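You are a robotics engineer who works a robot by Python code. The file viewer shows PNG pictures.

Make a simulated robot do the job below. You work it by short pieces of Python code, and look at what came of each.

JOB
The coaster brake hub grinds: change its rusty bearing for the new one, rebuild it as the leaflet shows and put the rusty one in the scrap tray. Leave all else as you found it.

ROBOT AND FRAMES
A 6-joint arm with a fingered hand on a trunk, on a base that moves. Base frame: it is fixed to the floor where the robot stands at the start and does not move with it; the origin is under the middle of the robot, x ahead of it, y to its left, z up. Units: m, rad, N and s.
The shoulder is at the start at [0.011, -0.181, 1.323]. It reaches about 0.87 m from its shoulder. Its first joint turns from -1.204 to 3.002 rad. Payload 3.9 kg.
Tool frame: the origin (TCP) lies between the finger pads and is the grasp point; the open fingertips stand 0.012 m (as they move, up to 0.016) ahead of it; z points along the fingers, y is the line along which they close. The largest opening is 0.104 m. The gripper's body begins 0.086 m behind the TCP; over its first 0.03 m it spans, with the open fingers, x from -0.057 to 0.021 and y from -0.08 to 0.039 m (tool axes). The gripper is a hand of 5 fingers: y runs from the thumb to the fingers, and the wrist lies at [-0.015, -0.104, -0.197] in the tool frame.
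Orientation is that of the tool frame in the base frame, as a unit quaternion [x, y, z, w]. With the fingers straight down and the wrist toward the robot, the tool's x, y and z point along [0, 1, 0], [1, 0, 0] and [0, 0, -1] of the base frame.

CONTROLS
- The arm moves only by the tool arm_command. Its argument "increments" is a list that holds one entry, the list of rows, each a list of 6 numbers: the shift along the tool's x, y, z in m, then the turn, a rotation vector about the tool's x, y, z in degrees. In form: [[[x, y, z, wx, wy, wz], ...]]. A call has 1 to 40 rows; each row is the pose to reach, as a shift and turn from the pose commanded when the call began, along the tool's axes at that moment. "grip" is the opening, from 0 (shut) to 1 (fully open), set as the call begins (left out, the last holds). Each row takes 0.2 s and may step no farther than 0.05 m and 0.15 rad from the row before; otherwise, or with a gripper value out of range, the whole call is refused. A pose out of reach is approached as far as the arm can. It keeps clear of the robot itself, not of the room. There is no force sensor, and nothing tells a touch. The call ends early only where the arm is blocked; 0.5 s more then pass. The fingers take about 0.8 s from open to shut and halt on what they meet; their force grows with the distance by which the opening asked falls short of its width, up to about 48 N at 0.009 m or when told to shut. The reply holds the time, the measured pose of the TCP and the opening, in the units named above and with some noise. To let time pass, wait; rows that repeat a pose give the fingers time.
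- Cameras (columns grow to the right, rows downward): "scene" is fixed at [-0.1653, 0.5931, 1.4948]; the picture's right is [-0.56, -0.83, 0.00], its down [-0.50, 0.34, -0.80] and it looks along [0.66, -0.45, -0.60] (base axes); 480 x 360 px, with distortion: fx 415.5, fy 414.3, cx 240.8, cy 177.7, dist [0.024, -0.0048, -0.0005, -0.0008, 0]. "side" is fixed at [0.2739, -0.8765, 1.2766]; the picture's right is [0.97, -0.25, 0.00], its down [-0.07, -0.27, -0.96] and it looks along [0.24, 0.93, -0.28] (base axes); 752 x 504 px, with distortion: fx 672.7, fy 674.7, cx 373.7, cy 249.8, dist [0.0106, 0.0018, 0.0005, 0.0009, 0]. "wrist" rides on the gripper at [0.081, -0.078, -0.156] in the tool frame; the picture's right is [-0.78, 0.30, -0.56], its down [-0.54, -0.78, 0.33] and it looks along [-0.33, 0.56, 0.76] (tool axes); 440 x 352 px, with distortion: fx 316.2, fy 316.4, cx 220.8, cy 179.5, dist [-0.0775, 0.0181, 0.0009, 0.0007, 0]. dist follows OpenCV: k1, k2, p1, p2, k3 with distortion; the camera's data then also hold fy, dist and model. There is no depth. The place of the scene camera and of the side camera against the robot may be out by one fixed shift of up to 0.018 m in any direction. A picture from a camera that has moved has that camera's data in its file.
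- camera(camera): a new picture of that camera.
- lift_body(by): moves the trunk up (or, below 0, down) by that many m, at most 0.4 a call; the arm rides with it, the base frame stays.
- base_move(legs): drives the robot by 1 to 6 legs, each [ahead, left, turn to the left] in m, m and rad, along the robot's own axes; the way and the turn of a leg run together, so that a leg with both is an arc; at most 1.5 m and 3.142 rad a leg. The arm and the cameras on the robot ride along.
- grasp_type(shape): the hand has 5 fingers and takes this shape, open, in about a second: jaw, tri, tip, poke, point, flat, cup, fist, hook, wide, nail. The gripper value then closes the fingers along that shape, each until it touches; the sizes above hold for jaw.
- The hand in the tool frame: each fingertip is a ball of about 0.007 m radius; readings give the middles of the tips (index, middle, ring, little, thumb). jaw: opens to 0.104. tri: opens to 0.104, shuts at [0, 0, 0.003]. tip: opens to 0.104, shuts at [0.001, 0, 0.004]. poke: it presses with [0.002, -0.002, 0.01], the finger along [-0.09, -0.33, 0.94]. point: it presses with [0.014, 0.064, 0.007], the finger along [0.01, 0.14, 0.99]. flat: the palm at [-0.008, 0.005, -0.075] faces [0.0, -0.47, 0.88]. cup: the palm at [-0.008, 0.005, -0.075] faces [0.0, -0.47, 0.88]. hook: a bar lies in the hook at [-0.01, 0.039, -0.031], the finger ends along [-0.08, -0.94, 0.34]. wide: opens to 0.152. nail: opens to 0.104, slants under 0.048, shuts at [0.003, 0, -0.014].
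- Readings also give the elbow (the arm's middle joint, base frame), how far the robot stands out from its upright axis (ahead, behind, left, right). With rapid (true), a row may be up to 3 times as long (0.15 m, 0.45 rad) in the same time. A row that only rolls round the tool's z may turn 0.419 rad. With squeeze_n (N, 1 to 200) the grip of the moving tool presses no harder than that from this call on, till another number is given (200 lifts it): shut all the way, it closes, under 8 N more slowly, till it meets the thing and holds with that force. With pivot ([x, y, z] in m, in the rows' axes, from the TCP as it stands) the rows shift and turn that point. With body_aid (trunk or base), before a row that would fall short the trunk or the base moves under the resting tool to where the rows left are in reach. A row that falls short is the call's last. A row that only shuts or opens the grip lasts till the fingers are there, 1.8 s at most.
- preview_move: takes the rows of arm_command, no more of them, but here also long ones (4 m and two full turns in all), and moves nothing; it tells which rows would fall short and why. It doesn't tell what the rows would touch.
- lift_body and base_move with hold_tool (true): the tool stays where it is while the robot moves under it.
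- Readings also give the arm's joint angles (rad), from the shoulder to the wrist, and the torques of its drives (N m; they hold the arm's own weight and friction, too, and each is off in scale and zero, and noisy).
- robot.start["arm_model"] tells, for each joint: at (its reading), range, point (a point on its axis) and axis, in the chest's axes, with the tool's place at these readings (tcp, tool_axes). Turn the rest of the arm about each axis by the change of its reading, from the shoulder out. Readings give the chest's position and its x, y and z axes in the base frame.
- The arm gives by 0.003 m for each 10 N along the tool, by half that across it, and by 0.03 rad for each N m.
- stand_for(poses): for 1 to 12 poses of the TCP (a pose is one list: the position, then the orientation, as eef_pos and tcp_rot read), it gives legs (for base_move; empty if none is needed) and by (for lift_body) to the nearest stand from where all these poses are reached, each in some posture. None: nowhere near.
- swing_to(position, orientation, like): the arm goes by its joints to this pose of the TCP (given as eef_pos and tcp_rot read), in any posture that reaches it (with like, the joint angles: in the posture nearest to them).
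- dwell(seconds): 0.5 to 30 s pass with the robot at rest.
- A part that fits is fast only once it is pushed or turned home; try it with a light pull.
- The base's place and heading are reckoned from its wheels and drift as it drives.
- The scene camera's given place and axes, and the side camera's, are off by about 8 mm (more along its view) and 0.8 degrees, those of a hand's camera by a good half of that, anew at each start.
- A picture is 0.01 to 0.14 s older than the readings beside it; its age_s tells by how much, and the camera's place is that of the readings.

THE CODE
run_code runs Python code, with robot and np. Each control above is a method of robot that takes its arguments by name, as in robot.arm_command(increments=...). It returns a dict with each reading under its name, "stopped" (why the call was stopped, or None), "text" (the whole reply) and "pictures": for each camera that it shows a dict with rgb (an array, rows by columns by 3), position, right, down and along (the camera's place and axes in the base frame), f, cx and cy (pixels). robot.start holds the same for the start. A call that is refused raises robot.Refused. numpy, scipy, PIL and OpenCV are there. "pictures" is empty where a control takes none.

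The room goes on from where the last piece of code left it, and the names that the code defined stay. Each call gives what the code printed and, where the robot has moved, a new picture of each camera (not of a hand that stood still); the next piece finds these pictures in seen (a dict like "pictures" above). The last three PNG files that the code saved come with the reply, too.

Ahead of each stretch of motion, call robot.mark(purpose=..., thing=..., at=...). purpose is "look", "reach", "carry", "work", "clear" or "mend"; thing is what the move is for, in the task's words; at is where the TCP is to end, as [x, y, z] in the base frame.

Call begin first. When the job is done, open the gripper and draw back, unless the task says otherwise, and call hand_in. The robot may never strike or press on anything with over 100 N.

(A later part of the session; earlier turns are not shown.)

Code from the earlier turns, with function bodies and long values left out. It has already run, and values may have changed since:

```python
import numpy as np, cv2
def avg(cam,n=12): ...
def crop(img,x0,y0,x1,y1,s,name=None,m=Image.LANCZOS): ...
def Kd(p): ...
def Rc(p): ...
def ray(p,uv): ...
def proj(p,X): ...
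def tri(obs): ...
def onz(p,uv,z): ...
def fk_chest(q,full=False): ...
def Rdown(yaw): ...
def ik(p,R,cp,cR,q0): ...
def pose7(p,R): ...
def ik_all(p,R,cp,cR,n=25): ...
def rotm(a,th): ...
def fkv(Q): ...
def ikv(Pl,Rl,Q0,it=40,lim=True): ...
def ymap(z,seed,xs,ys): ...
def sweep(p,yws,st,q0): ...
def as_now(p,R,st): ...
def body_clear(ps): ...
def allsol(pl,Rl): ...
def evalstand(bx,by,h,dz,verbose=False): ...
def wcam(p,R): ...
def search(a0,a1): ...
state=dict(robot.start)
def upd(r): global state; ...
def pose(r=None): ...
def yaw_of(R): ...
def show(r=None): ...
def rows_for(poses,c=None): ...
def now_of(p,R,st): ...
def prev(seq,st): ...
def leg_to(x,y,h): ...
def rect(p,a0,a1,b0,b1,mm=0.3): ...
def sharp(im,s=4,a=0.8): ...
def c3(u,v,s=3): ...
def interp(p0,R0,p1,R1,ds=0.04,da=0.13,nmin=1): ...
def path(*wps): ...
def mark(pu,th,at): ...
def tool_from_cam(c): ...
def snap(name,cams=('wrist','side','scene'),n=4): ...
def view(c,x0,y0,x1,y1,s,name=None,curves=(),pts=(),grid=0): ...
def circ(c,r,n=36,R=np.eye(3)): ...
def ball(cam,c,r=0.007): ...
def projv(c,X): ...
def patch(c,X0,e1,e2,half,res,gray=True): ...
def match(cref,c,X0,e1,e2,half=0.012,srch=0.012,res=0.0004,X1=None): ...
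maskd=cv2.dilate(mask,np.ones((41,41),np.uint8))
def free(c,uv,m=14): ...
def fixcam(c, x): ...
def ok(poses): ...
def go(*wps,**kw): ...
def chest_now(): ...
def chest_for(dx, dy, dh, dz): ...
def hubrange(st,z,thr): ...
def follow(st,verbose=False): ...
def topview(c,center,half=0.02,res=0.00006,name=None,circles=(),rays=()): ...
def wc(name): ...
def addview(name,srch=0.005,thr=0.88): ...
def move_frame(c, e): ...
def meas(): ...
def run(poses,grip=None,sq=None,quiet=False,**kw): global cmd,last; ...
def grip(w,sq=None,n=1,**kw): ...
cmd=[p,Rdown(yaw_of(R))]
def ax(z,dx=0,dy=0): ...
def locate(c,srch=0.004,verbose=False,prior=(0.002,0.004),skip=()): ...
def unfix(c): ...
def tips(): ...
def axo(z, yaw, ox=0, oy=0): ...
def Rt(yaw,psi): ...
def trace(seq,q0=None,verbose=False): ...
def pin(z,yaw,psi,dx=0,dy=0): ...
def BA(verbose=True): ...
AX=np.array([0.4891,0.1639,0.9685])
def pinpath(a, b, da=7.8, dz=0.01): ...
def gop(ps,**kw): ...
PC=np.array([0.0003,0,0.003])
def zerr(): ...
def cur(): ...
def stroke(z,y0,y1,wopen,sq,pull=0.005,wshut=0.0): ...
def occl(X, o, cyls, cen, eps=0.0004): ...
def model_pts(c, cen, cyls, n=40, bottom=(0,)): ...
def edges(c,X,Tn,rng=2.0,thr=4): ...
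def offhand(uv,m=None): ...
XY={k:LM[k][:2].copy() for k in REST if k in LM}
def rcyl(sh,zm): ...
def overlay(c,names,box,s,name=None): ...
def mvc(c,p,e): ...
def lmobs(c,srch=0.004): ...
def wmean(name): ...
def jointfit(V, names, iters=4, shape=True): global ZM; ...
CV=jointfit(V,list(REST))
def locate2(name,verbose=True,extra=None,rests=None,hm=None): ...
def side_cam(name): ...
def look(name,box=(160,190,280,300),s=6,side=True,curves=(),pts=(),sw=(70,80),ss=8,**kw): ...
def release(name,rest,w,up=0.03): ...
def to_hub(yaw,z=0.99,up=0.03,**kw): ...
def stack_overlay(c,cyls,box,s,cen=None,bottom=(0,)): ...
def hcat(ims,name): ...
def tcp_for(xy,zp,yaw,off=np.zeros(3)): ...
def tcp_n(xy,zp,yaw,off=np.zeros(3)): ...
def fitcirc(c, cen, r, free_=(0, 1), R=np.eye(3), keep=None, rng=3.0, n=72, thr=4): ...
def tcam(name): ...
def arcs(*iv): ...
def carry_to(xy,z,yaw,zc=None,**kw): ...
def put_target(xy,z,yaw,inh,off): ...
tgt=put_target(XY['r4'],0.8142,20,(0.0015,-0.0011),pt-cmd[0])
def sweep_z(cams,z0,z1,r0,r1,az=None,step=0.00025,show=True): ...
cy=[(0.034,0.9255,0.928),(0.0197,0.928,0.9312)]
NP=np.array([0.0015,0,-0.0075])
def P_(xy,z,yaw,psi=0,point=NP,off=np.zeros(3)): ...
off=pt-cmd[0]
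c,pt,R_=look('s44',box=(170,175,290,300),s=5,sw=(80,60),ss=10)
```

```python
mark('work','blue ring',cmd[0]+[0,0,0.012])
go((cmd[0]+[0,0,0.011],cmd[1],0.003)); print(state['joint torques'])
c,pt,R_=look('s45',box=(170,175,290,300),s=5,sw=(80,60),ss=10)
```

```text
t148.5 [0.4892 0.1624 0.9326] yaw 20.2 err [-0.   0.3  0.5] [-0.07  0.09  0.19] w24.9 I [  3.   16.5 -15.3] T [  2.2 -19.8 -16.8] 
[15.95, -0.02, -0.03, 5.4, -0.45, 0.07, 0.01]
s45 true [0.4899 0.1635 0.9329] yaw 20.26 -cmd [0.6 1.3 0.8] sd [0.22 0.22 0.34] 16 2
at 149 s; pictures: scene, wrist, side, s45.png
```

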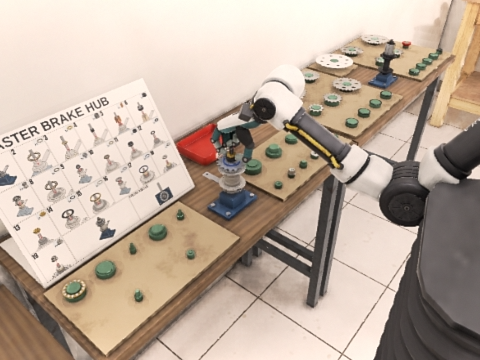

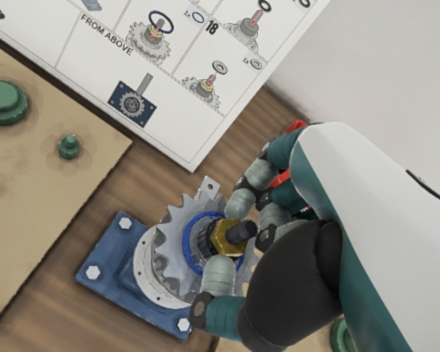

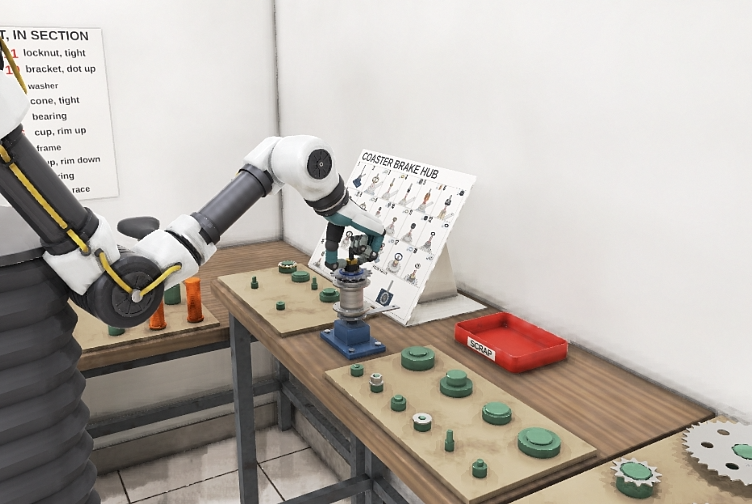

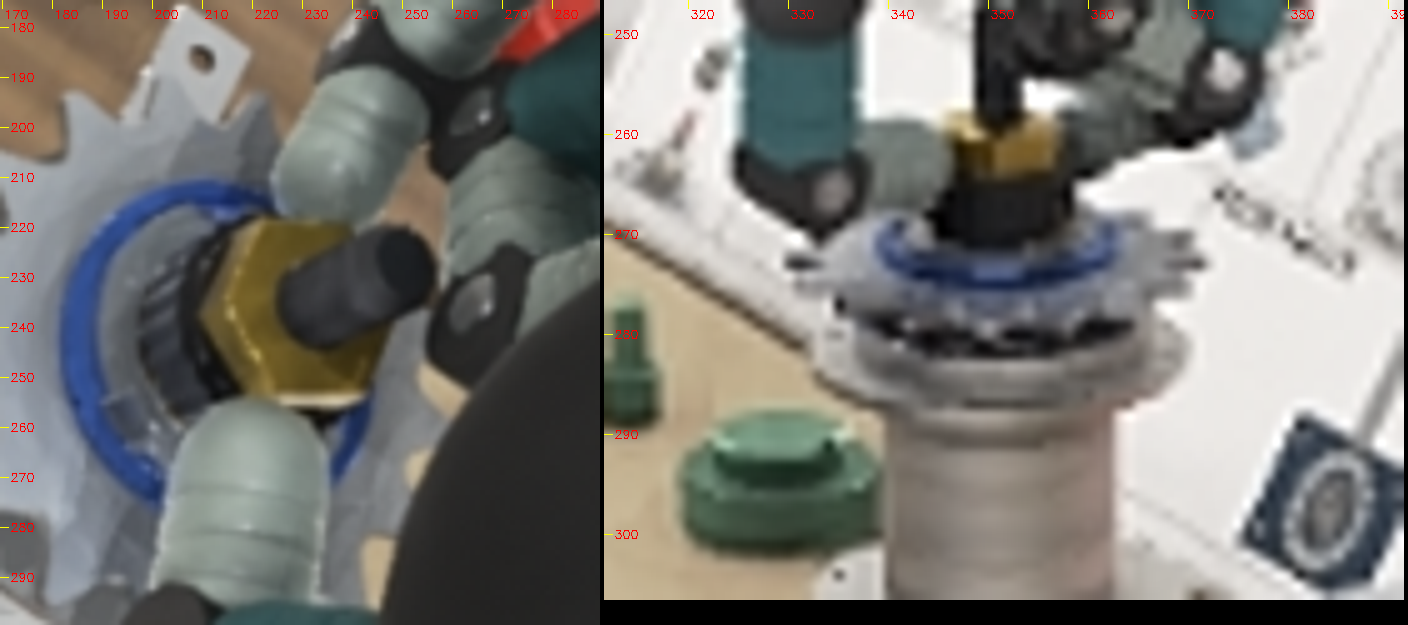

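```python
mark('mend','blue ring',ax(0.935))
grip(0.046)
go(P_(AX,0.9395,-5,6)+(0.01,0.145))
d=snap('s46',('wrist','side'),n=8); c,pt,R_=locate2('s46'); tips(); cd=side_cam('s46')
ft=np.array(state['fingertips']); tp=pt+ft@R_.T
view(cd,318,245,388,290,20,'a.png',[(ball(cd,tp[i]),(255,0,0)) for i in(0,4)]+[(circ(ax(0.929),0.0202),(255,255,0))],[tp[0],tp[4]],10)
print(tp[[0,4]],projv(cd,tp[[0,4]]))
```

```text
t149.9 [0.4886 0.1626 0.933 ] yaw 20.2 err [-0.6  0.4  0.9] [-0.14  0.13  0.19] w45.6 I [  0.9  30.2 -14.1] T [  0.6 -31.3 -14.8] 
t151.1 [0.4875 0.1645 0.9314] yaw -5.2 err [-1.6  1.3 -0.4] [ 0.09  0.19 -0.17] w45.6 I [  0.9  30.2 -14.1] T [  0.6 -31.3 -14.8] 
s46 true [0.489  0.1646 0.9321] yaw -5.06 -cmd [0.  1.4 0.2] sd [0.24 0.17 0.29] 13 1
tips [[0.9, 30.2, -14.1], [-9.8, -4.7, -46.6], [0.6, -31.3, -14.8]] tau [17.87, -1.65, -0.14, 5.32, -0.95, 0.92, 0.05]
[[0.5191 0.1614 0.9461]
 [0.4578 0.1664 0.947 ]] [[368.8731 261.4064]
 [332.0908 262.7758]]
at 151 s; pictures: scene, wrist, side, a.png
```

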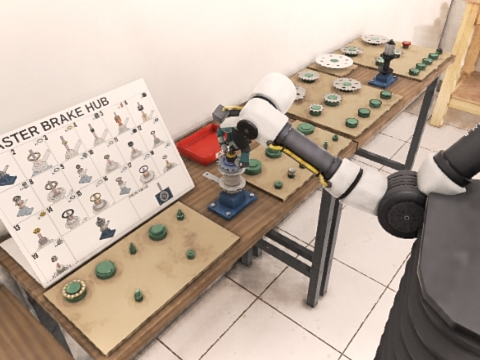

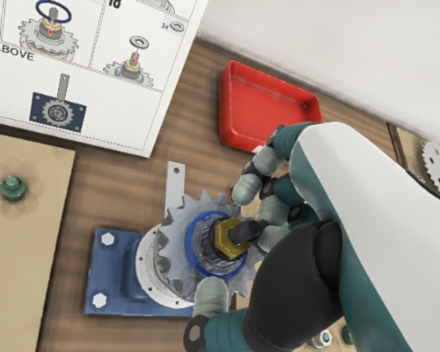

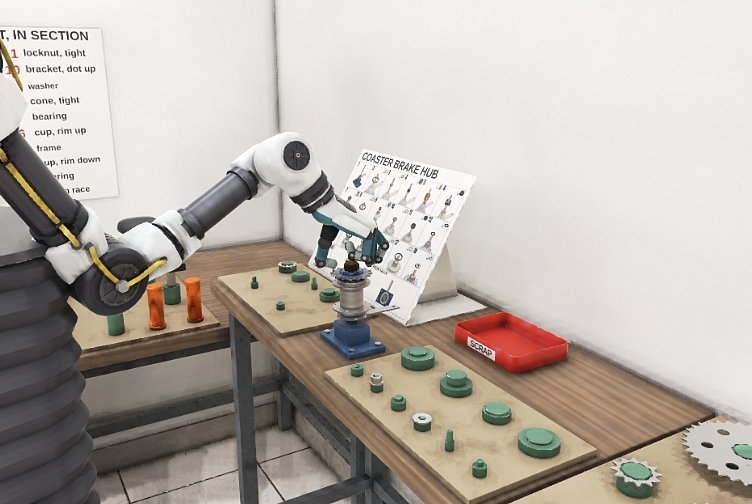

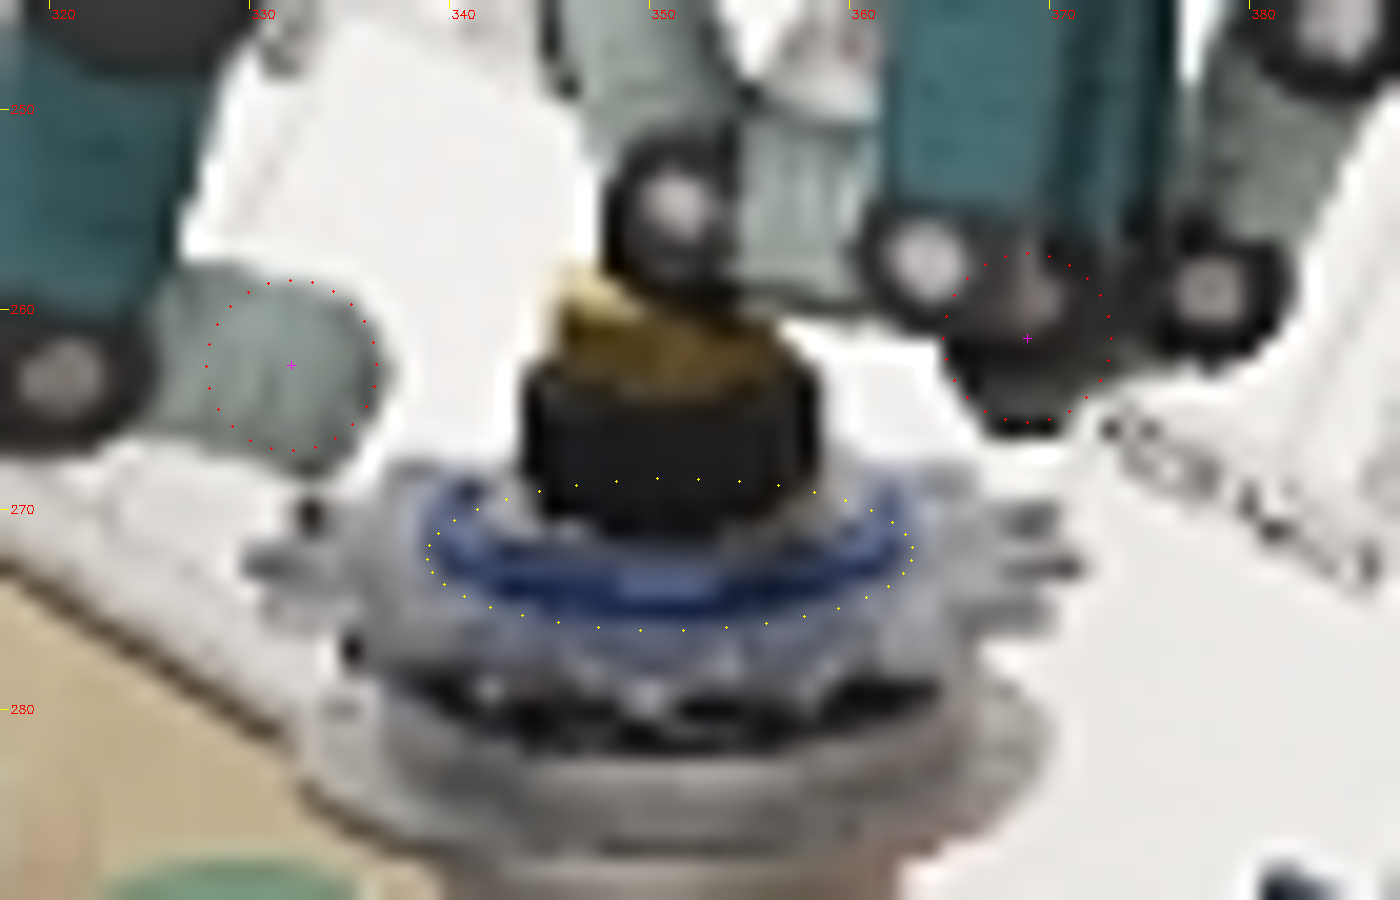

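```python
off=pt-cmd[0]
mark('reach','blue ring',ax(0.921))
go(P_(AX,0.9275,-5,6,off=off*[1,0.7,0])+(0.005,))
grip(0,30)
d=snap('s47',('wrist','side'),n=6); c,pt,R_=locate2('s47'); tips(); cd=side_cam('s47')
hcat([view(c,175,175,285,300,5,grid=10),view(cd,322,252,382,288,16,grid=10)],'a.png')
```

```text
t152.2 [0.4898 0.1591 0.9242] yaw -5.1 err [ 0.8 -3.1  4.3] [ 0.14 -0.11 -0.1 ] w45.6 I [  0.9  30.2 -14.1] T [  0.6 -31.3 -14.8] 
t153.7 [0.4899 0.1593 0.9242] yaw -5.1 err [ 0.9 -2.9  4.3] [ 0.21 -0.13 -0.08] w33.7 I [  1.3  23.  -14. ] T [  2.2 -27.3 -15.6] 
s47 true [0.49   0.1611 0.924 ] yaw -4.96 -cmd [ 1.  -1.   4.1] sd [0.21 0.17 0.3 ] 11 1
tips [[1.3, 23.0, -14.0], [-9.4, -2.5, -49.2], [2.2, -27.3, -15.6]] tau [14.95, -3.69, -0.06, 3.8, 0.32, 0.53, 0.05]
at 154 s; pictures: scene, wrist, side, a.png
```

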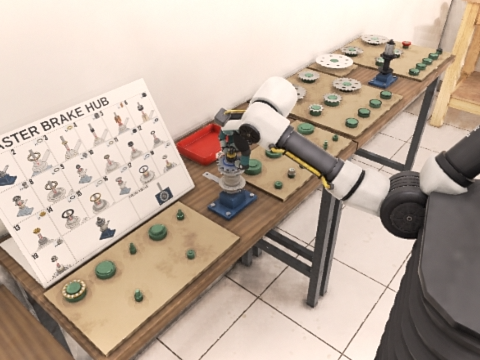

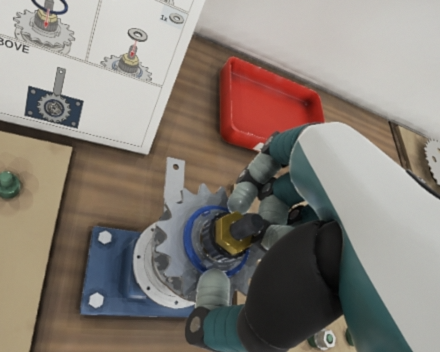

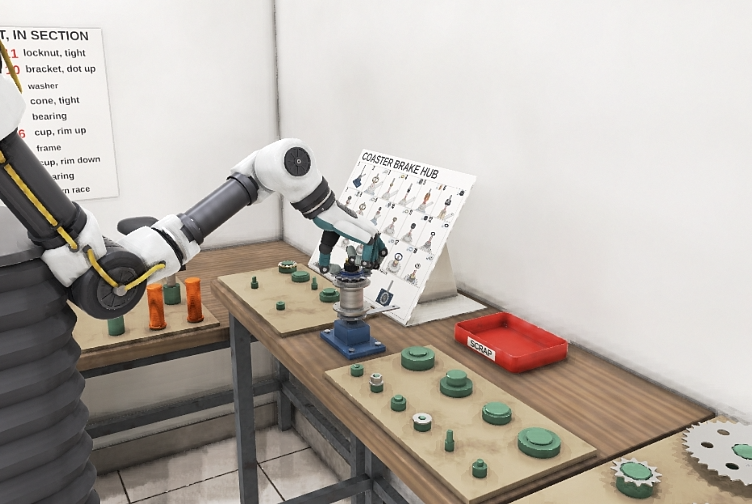

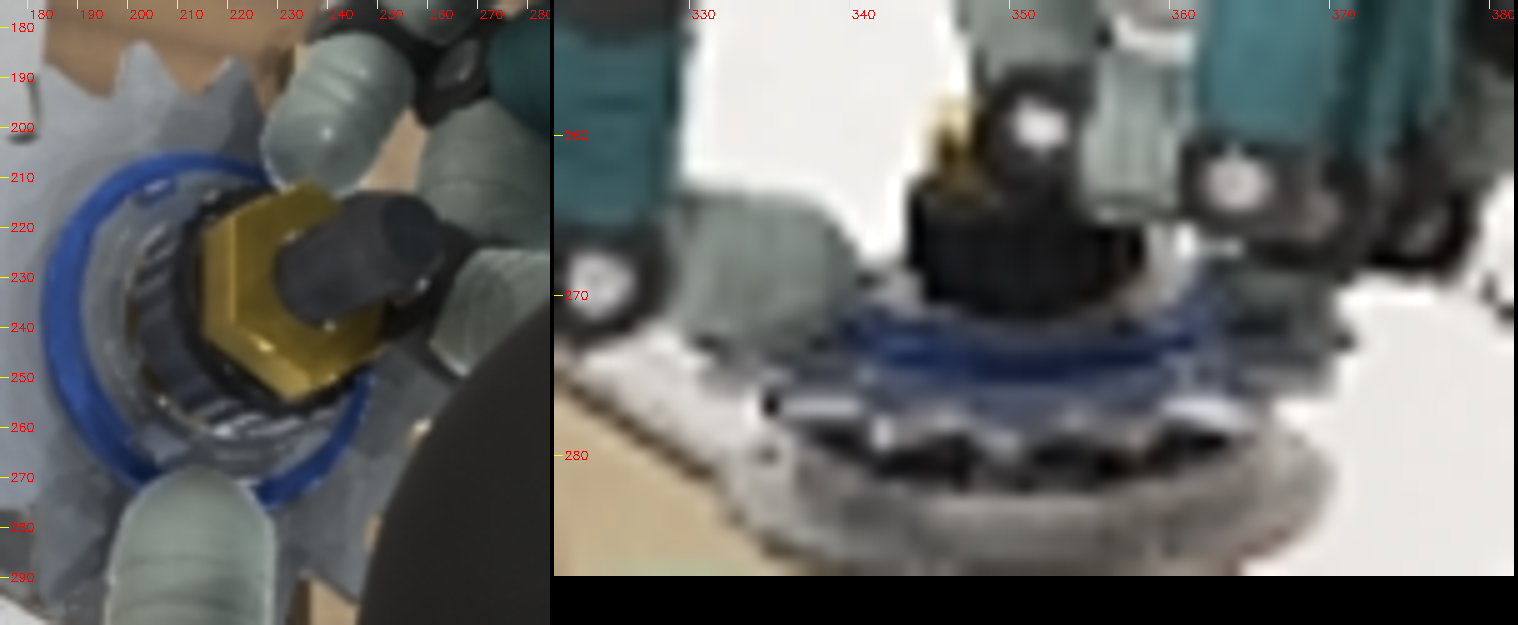

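```python
mark('work','blue ring',cmd[0]+[0,0,0.012])
go((cmd[0]+[0,0,0.011],cmd[1],0.003))
def look2(name,wb=(175,175,285,300),sb=None,s=5,ss=14,**kw):
    d=snap(name,('wrist','side'),n=4); c,pt,R_=locate2(name,**kw); cd=side_cam(name)
    if sb is None:
        u=projv(cd,pt+[0,0,0.004]).round().astype(int); y0=min(u[1]-22,504-44); sb=(u[0]-30,y0,u[0]+30,y0+44)
    hcat([view(c,*wb,s,grid=10),view(cd,*sb,ss,grid=10)],name+'.png'); return c,pt,R_
c,pt,R_=look2('s48'); tips()
```

```text
t155.0 [0.4901 0.1635 0.9306] yaw -4.9 err [ 1.1  1.3 -0.3] [0.07 0.1  0.06] w26.9 I [  3.1  19.1 -15. ] T [  2.2 -18.5 -15.5] 
s48 true [0.4895 0.1632 0.9309] yaw -4.94 -cmd [0.4 1.  0. ] sd [0.2  0.19 0.27] 13 1
tips [[3.1, 19.1, -15.0], [-7.9, -3.9, -52.1], [2.2, -18.5, -15.5]] tau [17.15, -1.85, 0.02, 5.42, -0.6, 0.25, -0.02]
at 155 s; pictures: scene, wrist, side, s48.png
```

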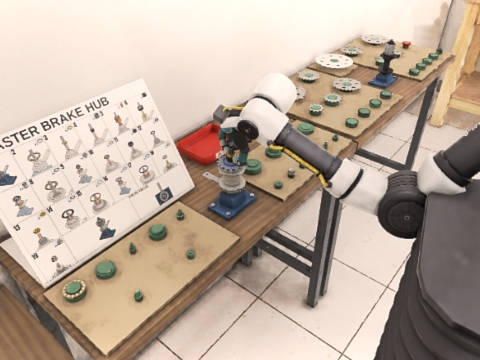

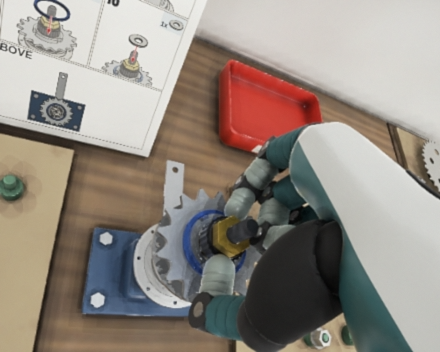

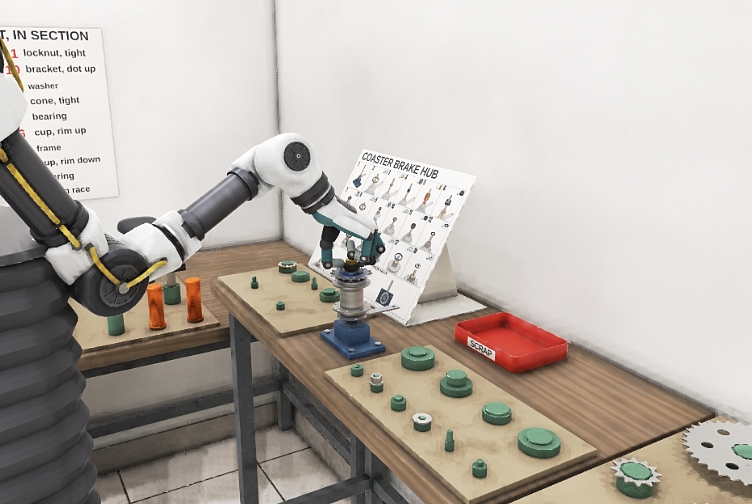

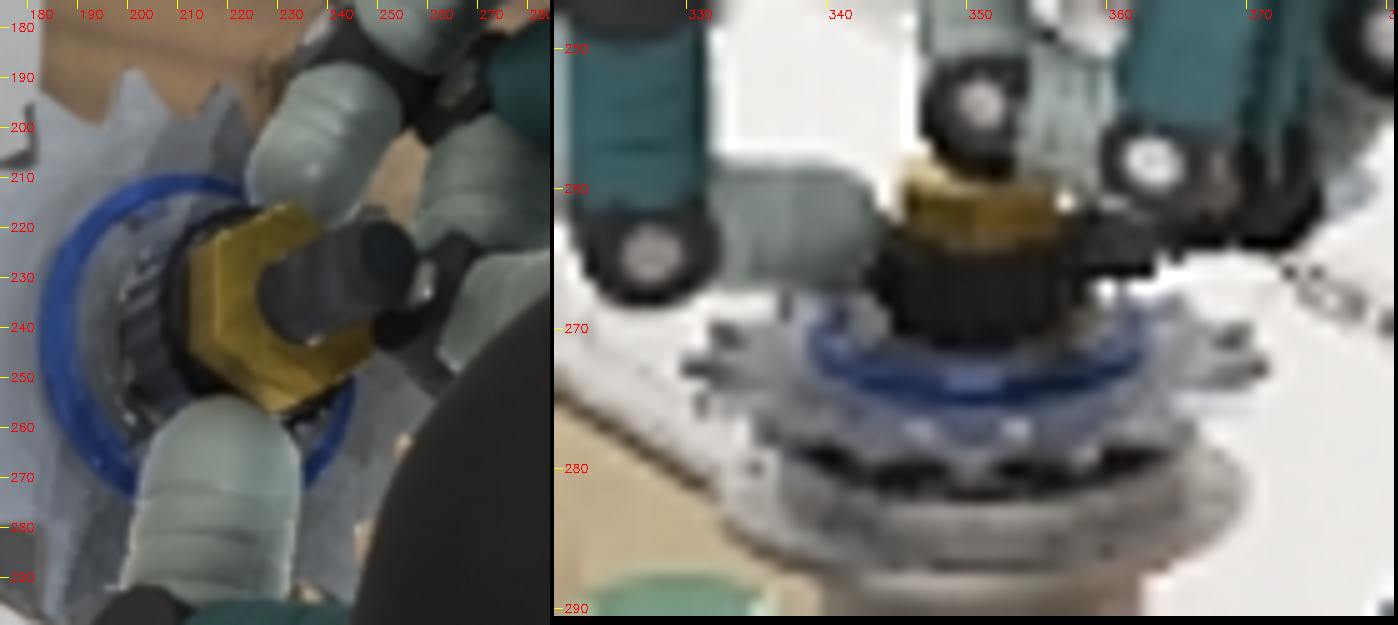

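```python
mark('mend','blue ring',ax(0.985))
grip(0.046)
go((ax(0.96),5,0.012),(ax(0.985),20,0.015))
r=upd(robot.grasp_type(shape='tip'))
d=snap('s49',('wrist','side')); c,pt,R_=locate2('s49'); CV['s49']=c
a=topview(c,ax(0.929),0.04,0.00012,None,[0.0285,0.035],rays=range(0,360,30)); b=topview(CV['s42'],ax(0.929),0.04,0.00012,None,[0.0285,0.035])
hcat([a,b],'a.png')
```

```text
t156.3 [0.4896 0.1636 0.9307] yaw -4.9 err [ 0.6  1.4 -0.2] [0.08 0.11 0.09] w44.6 I [  1.2  30.1 -13.7] T [  1.5 -30.3 -14.8] 
t158.0 [0.4892 0.1635 0.9859] yaw 20.3 err [ 0.1 -0.4  0.9] [-0.12  0.15  0.3 ] w44.6 I [  1.2  30.1 -13.7] T [  1.5 -30.3 -14.8] 
s49 true [0.4892 0.165  0.9847] yaw 20.27 -cmd [ 0.1  1.1 -0.3] sd [0.24 0.24 0.24] 21 2
at 159 s; pictures: scene, wrist, side, a.png
```

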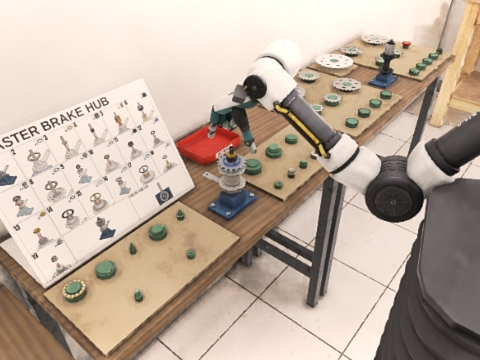

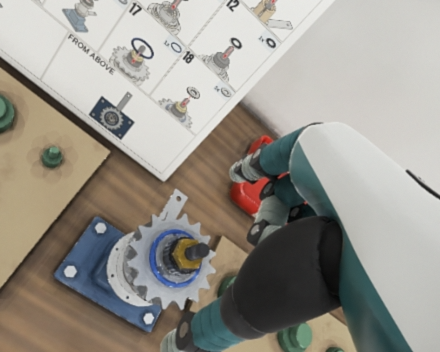

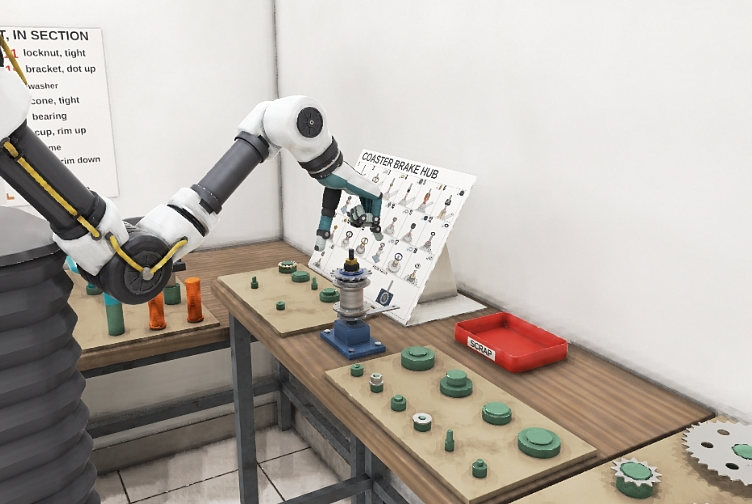

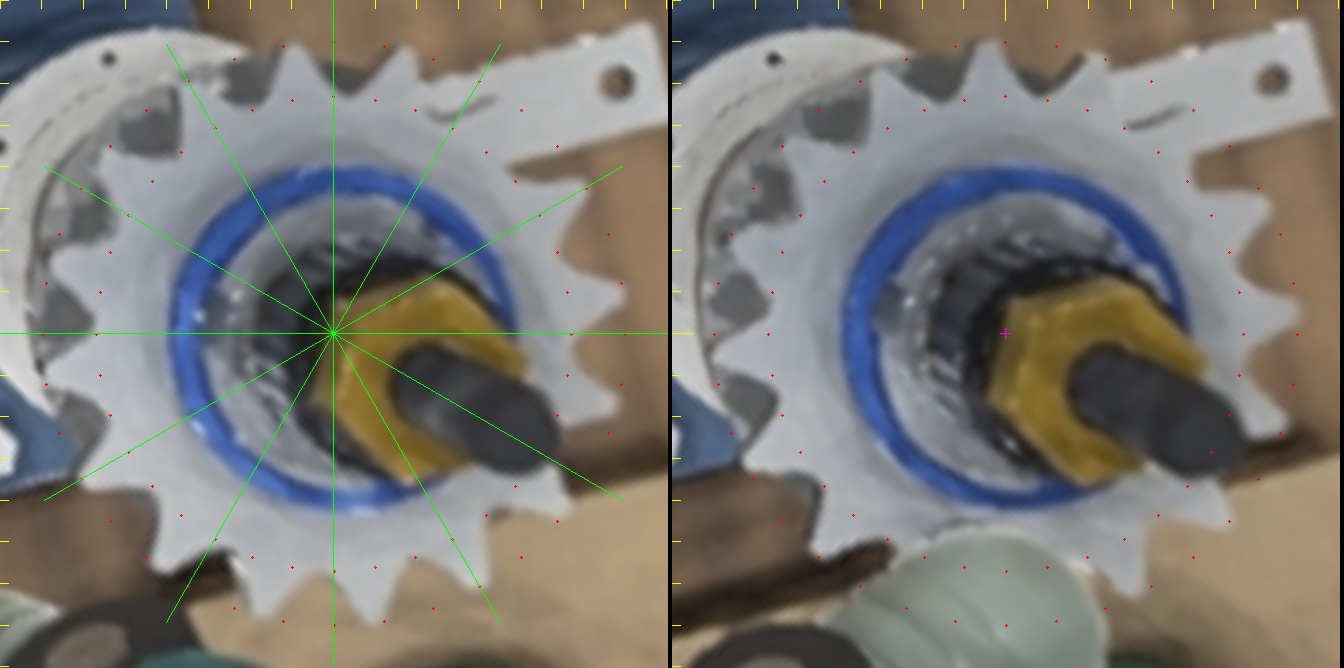

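```python
off=pt-cmd[0]
mark('reach','sprocket under the blue ring',ax(0.9295))
go(P_(AX,0.945,19,6,PC,off)+(0.02,),P_(AX,0.9265,19,6,PC,off)+(0.007,),grip=0.086)
grip(0.054,30)
c,pt,R_=look2('s50',wb=(140,160,290,330),s=4,sb=(315,250,390,295)); tips()
```

```text
t160.4 [0.4903 0.1638 0.931 ] yaw 19.2 err [1.1 1.6 1.3] [0.12 0.24 0.24] w90.3 I [ 0.5 47.1  5.6] T [ -0.9 -52.    2.8] 
t161.8 [0.4883 0.162  0.9234] yaw 19.2 err [-0.9 -0.2 -6.3] [-0.23  0.83  0.15] w51.7 I [ 1.4 34.8  4.2] T [ -1.6 -35.    4.5] 
s50 true [0.4886 0.1614 0.9247] yaw 19.21 -cmd [-0.6 -0.8 -5. ] sd [0.22 0.17 0.32] 14 2
tips [[1.4, 34.8, 4.2], [-9.2, -4.3, -53.1], [-1.6, -35.0, 4.5]] tau [23.67, -1.14, -0.13, 8.64, -0.34, 3.13, 0.19]
at 162 s; pictures: scene, wrist, side, s50.png
```

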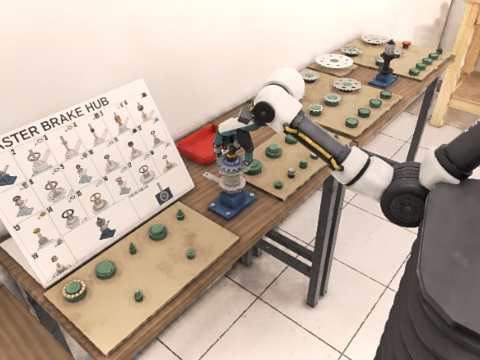

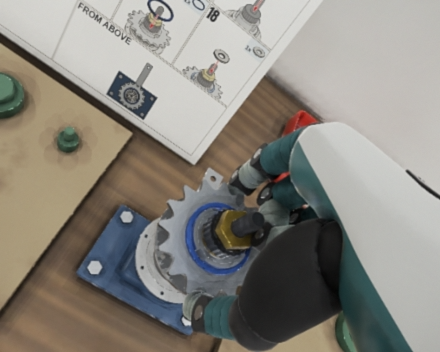

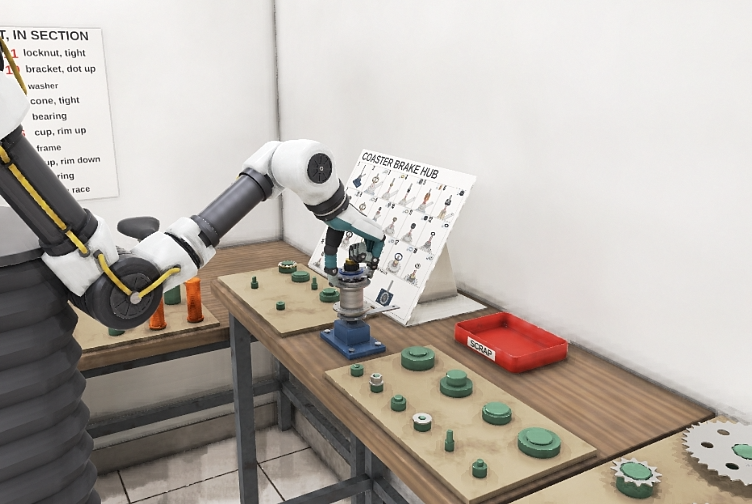

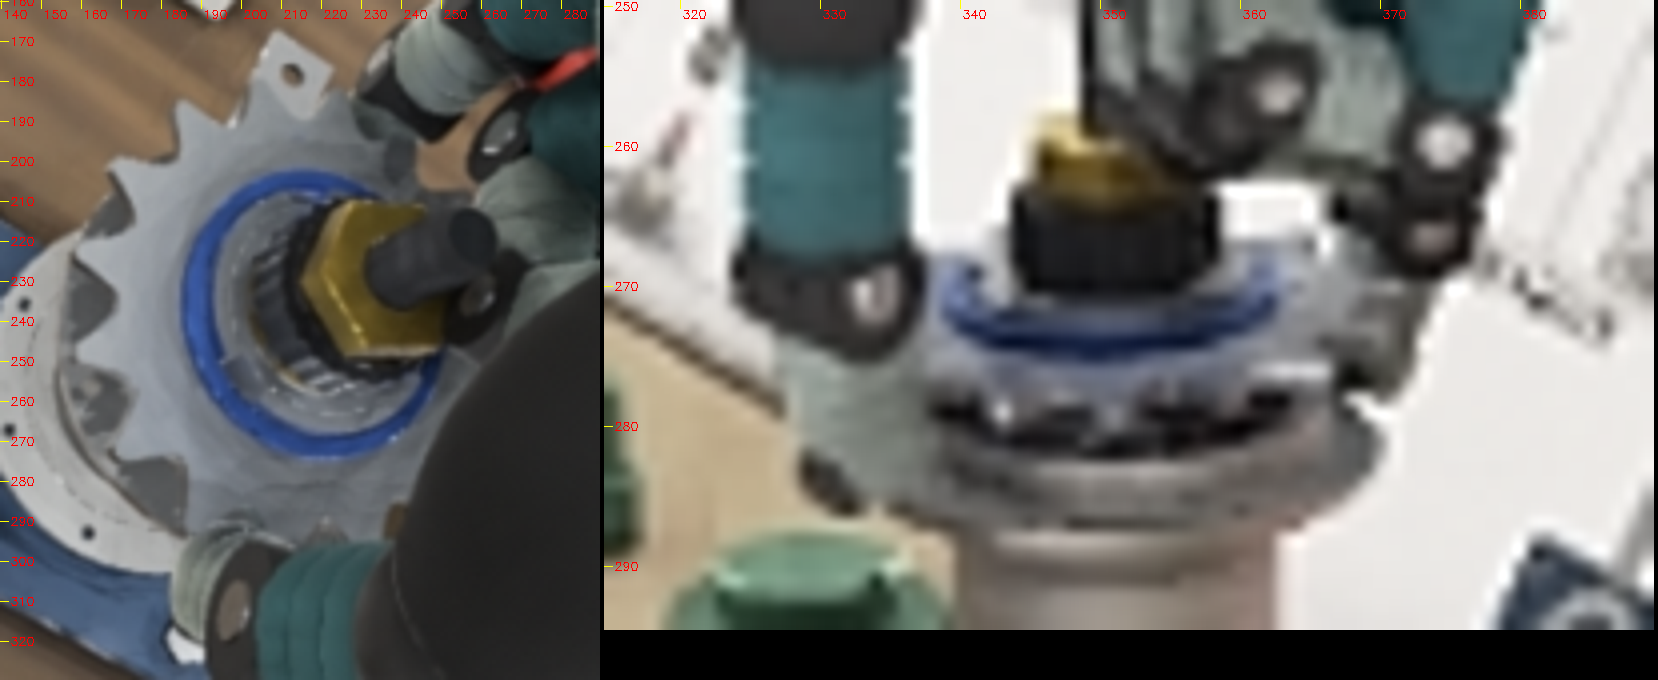

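```python
mark('work','blue ring',cmd[0]+[0,0,0.005])
go((cmd[0]+[0,0,0.004],cmd[1],0.002))
c,pt,R_=look2('s51',wb=(140,160,290,330),s=4,sb=(315,250,390,295)); tips()
```

```text
t162.7 [0.4889 0.1612 0.9269] yaw 19.2 err [-0.3 -1.  -6.8] [-0.36  0.72  0.23] w58.4 I [ 0.4 37.9  4.1] T [ -2.  -35.4   2.6] 
s51 true [0.4883 0.1603 0.9268] yaw 19.19 -cmd [-0.9 -1.9 -7. ] sd [0.23 0.18 0.31] 14 2
tips [[0.4, 37.9, 4.1], [-9.0, -2.9, -57.6], [-2.0, -35.4, 2.6]] tau [24.61, -0.89, 0.03, 9.08, -0.44, 3.06, 0.23]
at 163 s; pictures: scene, wrist, side, s51.png
```

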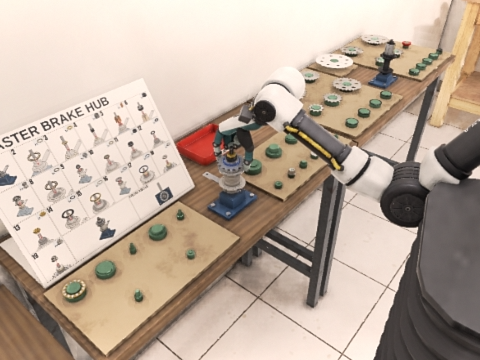

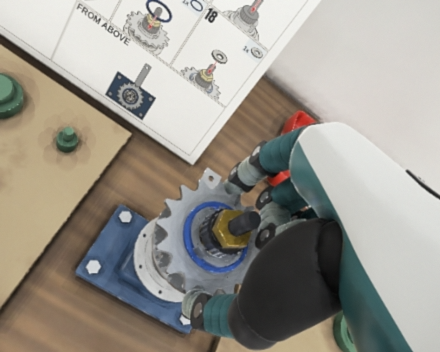

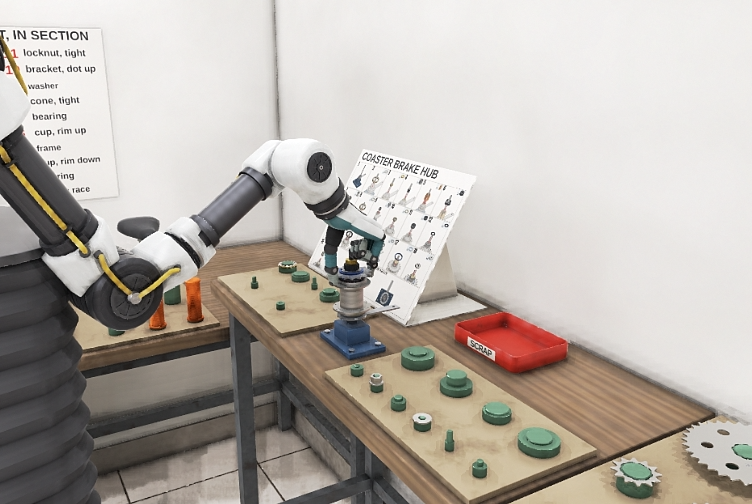

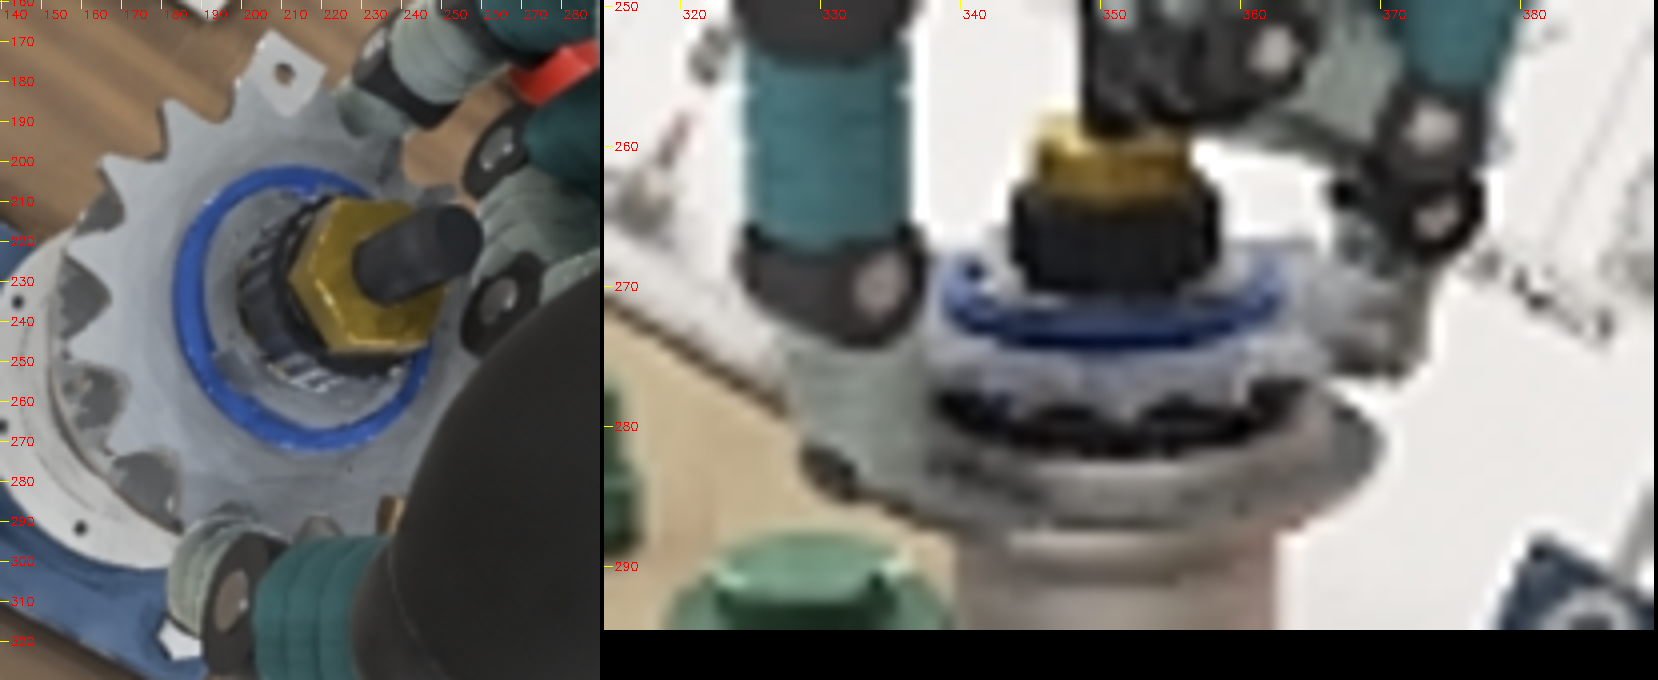

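```python
go((cmd[0]+[0,0,0.003],cmd[1],0.001),grip=0.049,sq=200)
c,pt,R_=look2('s52',wb=(140,160,290,330),s=4,sb=(315,250,390,295)); tips()
```

```text
t164.2 [0.4872 0.1626 0.936 ] yaw 19.3 err [-2.   0.4 -0.7] [0.2  0.16 0.27] w43.5 I [ 0.4 29.6  2.5] T [  0.5 -27.2   1.7] 
s52 true [0.4883 0.1624 0.9361] yaw 19.24 -cmd [-0.9  0.2 -0.6] sd [0.24 0.17 0.29] 16 2
tips [[0.4, 29.6, 2.5], [-9.0, -0.8, -63.1], [0.5, -27.2, 1.7]] tau [19.77, -1.7, -0.16, 6.1, -0.16, 1.66, 0.11]
at 164 s; pictures: scene, wrist, side, s52.png
```

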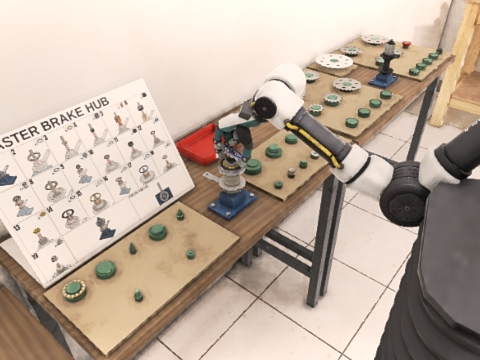

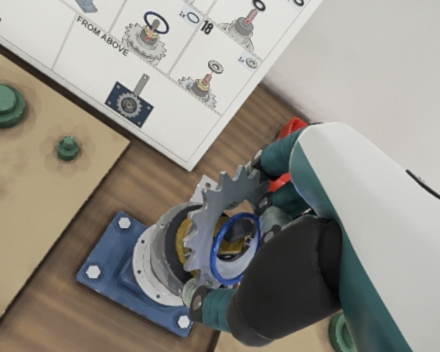

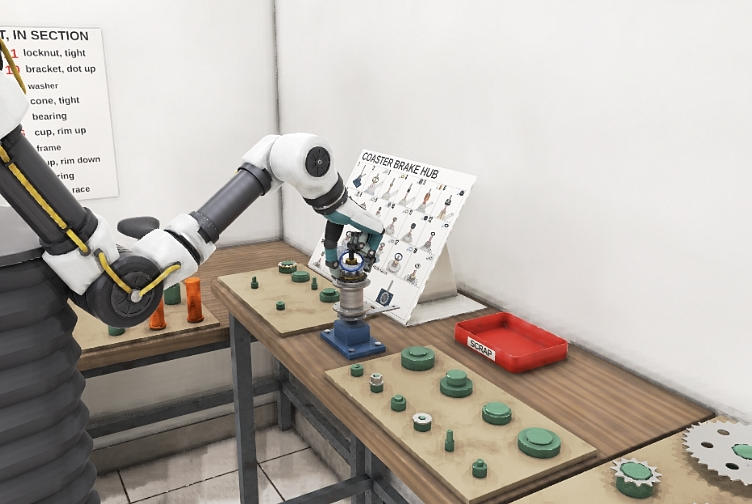

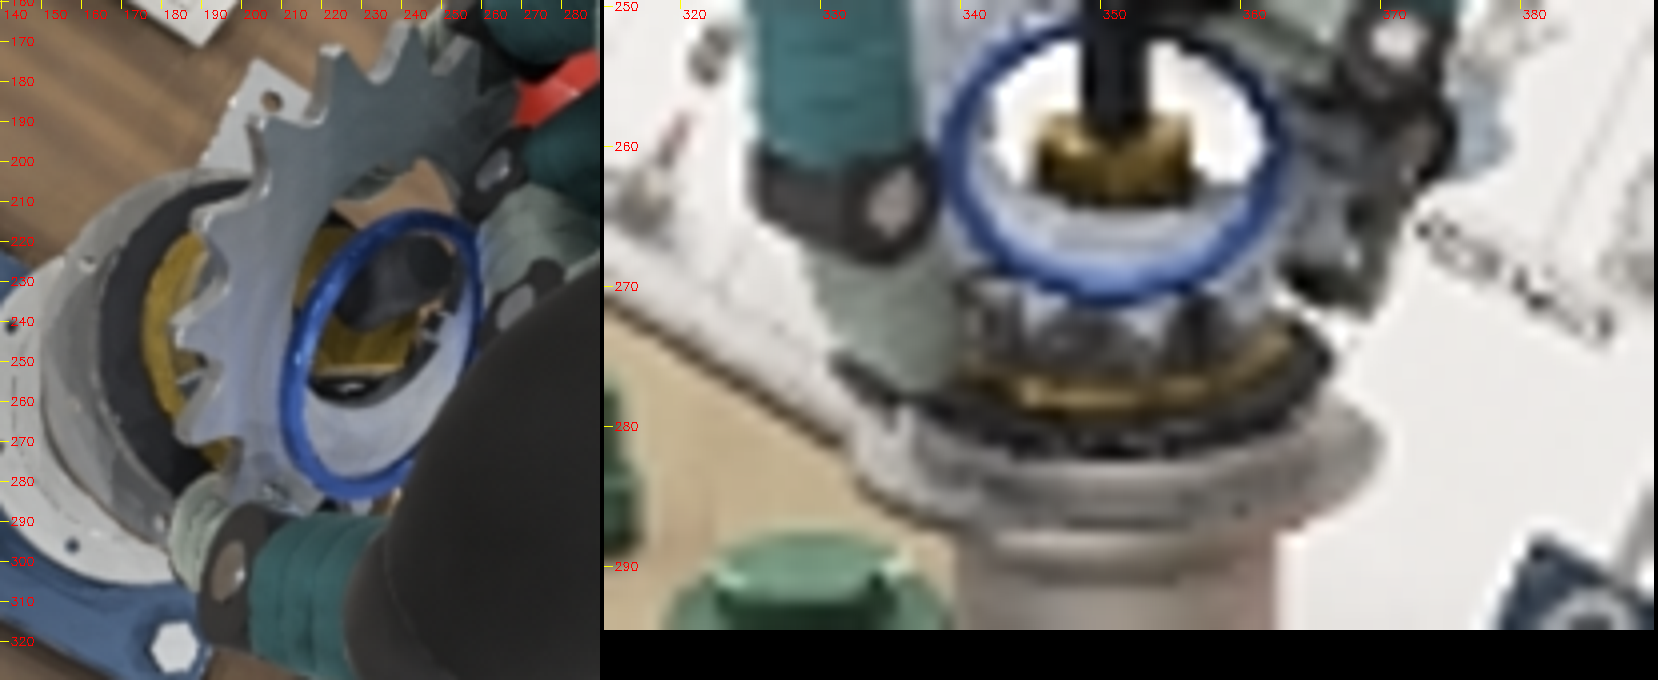

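```python
mark('mend','sprocket and blue ring',cmd[0])
grip(0.056,10); c,pt,R_=look2('s53',wb=(140,160,290,330),s=3,sb=(315,245,390,295),ss=10)
grip(0.063); c,pt,R_=look2('s54',wb=(140,160,290,330),s=3,sb=(315,245,390,295),ss=10)
```

```text
t165.0 [0.4883 0.1631 0.9364] yaw 19.2 err [-0.9  0.8 -0.3] [0.21 0.16 0.25] w56.7 I [-0.3 37.6  3.9] T [  1.1 -34.5   1.5] 
s53 true [0.489  0.1633 0.9366] yaw 19.25 -cmd [-0.2  1.  -0.1] sd [0.27 0.23 0.31] 16 2
t165.8 [0.4883 0.163  0.9364] yaw 19.3 err [-0.9  0.8 -0.3] [0.22 0.16 0.25] w64.9 I [-0.5 41.3  4.1] T [ -0.5 -39.1   3.2] 
s54 true [0.489  0.1631 0.9366] yaw 19.26 -cmd [-0.2  0.9 -0.1] sd [0.25 0.2  0.28] 16 2
at 166 s; pictures: scene, wrist, side, s53.png, s54.png
```

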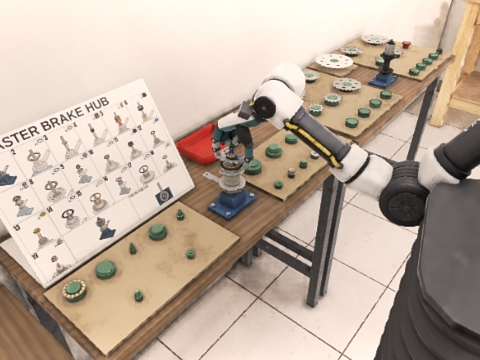

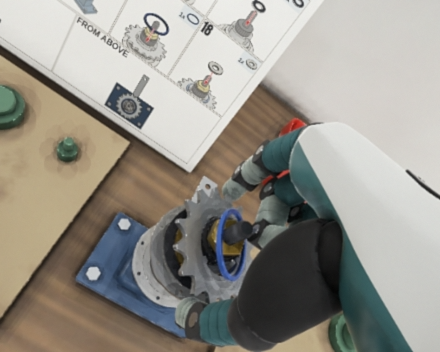

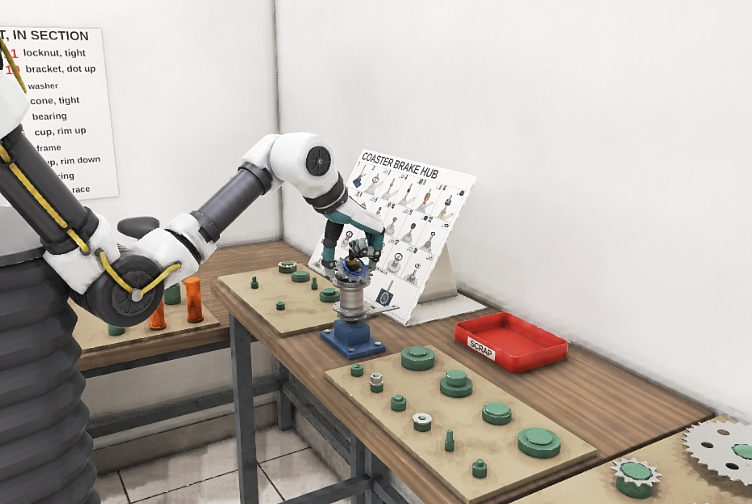

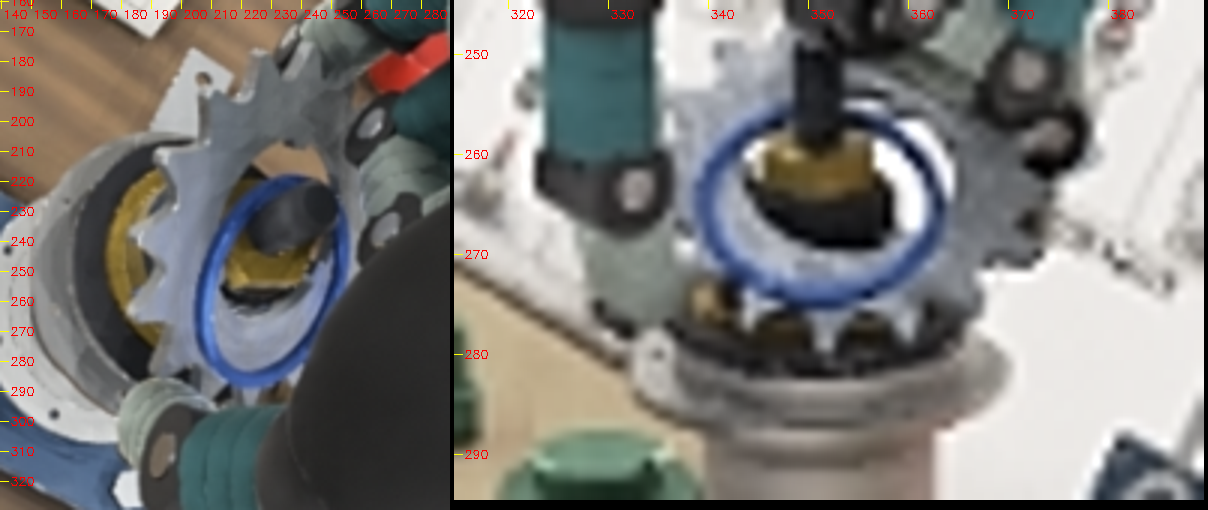

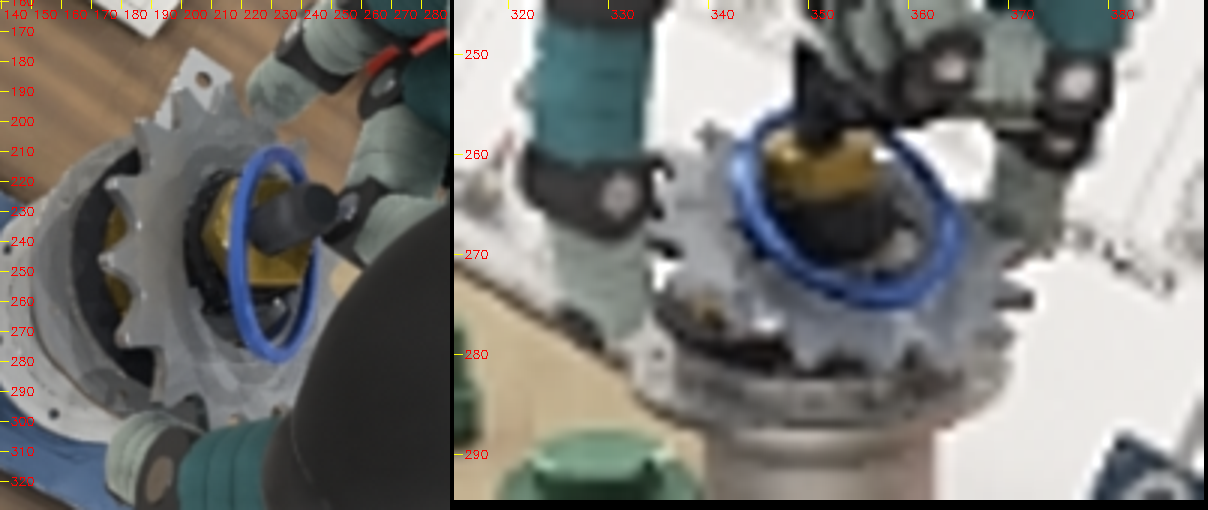

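```python
grip(0.088); c,pt,R_=look2('s55',wb=(150,170,280,320),s=5,sb=(320,243,385,293),ss=14)
```

```text
t167.1 [0.4883 0.163  0.9365] yaw 19.2 err [-0.9  0.8 -0.2] [0.22 0.16 0.25] w87.2 I [ 0.  51.3  4.3] T [ -0.3 -51.6   4. ] 
s55 true [0.489  0.1631 0.9367] yaw 19.25 -cmd [-0.2  0.9 -0. ] sd [0.26 0.19 0.28] 16 2
at 167 s; pictures: scene, wrist, side, s55.png
```

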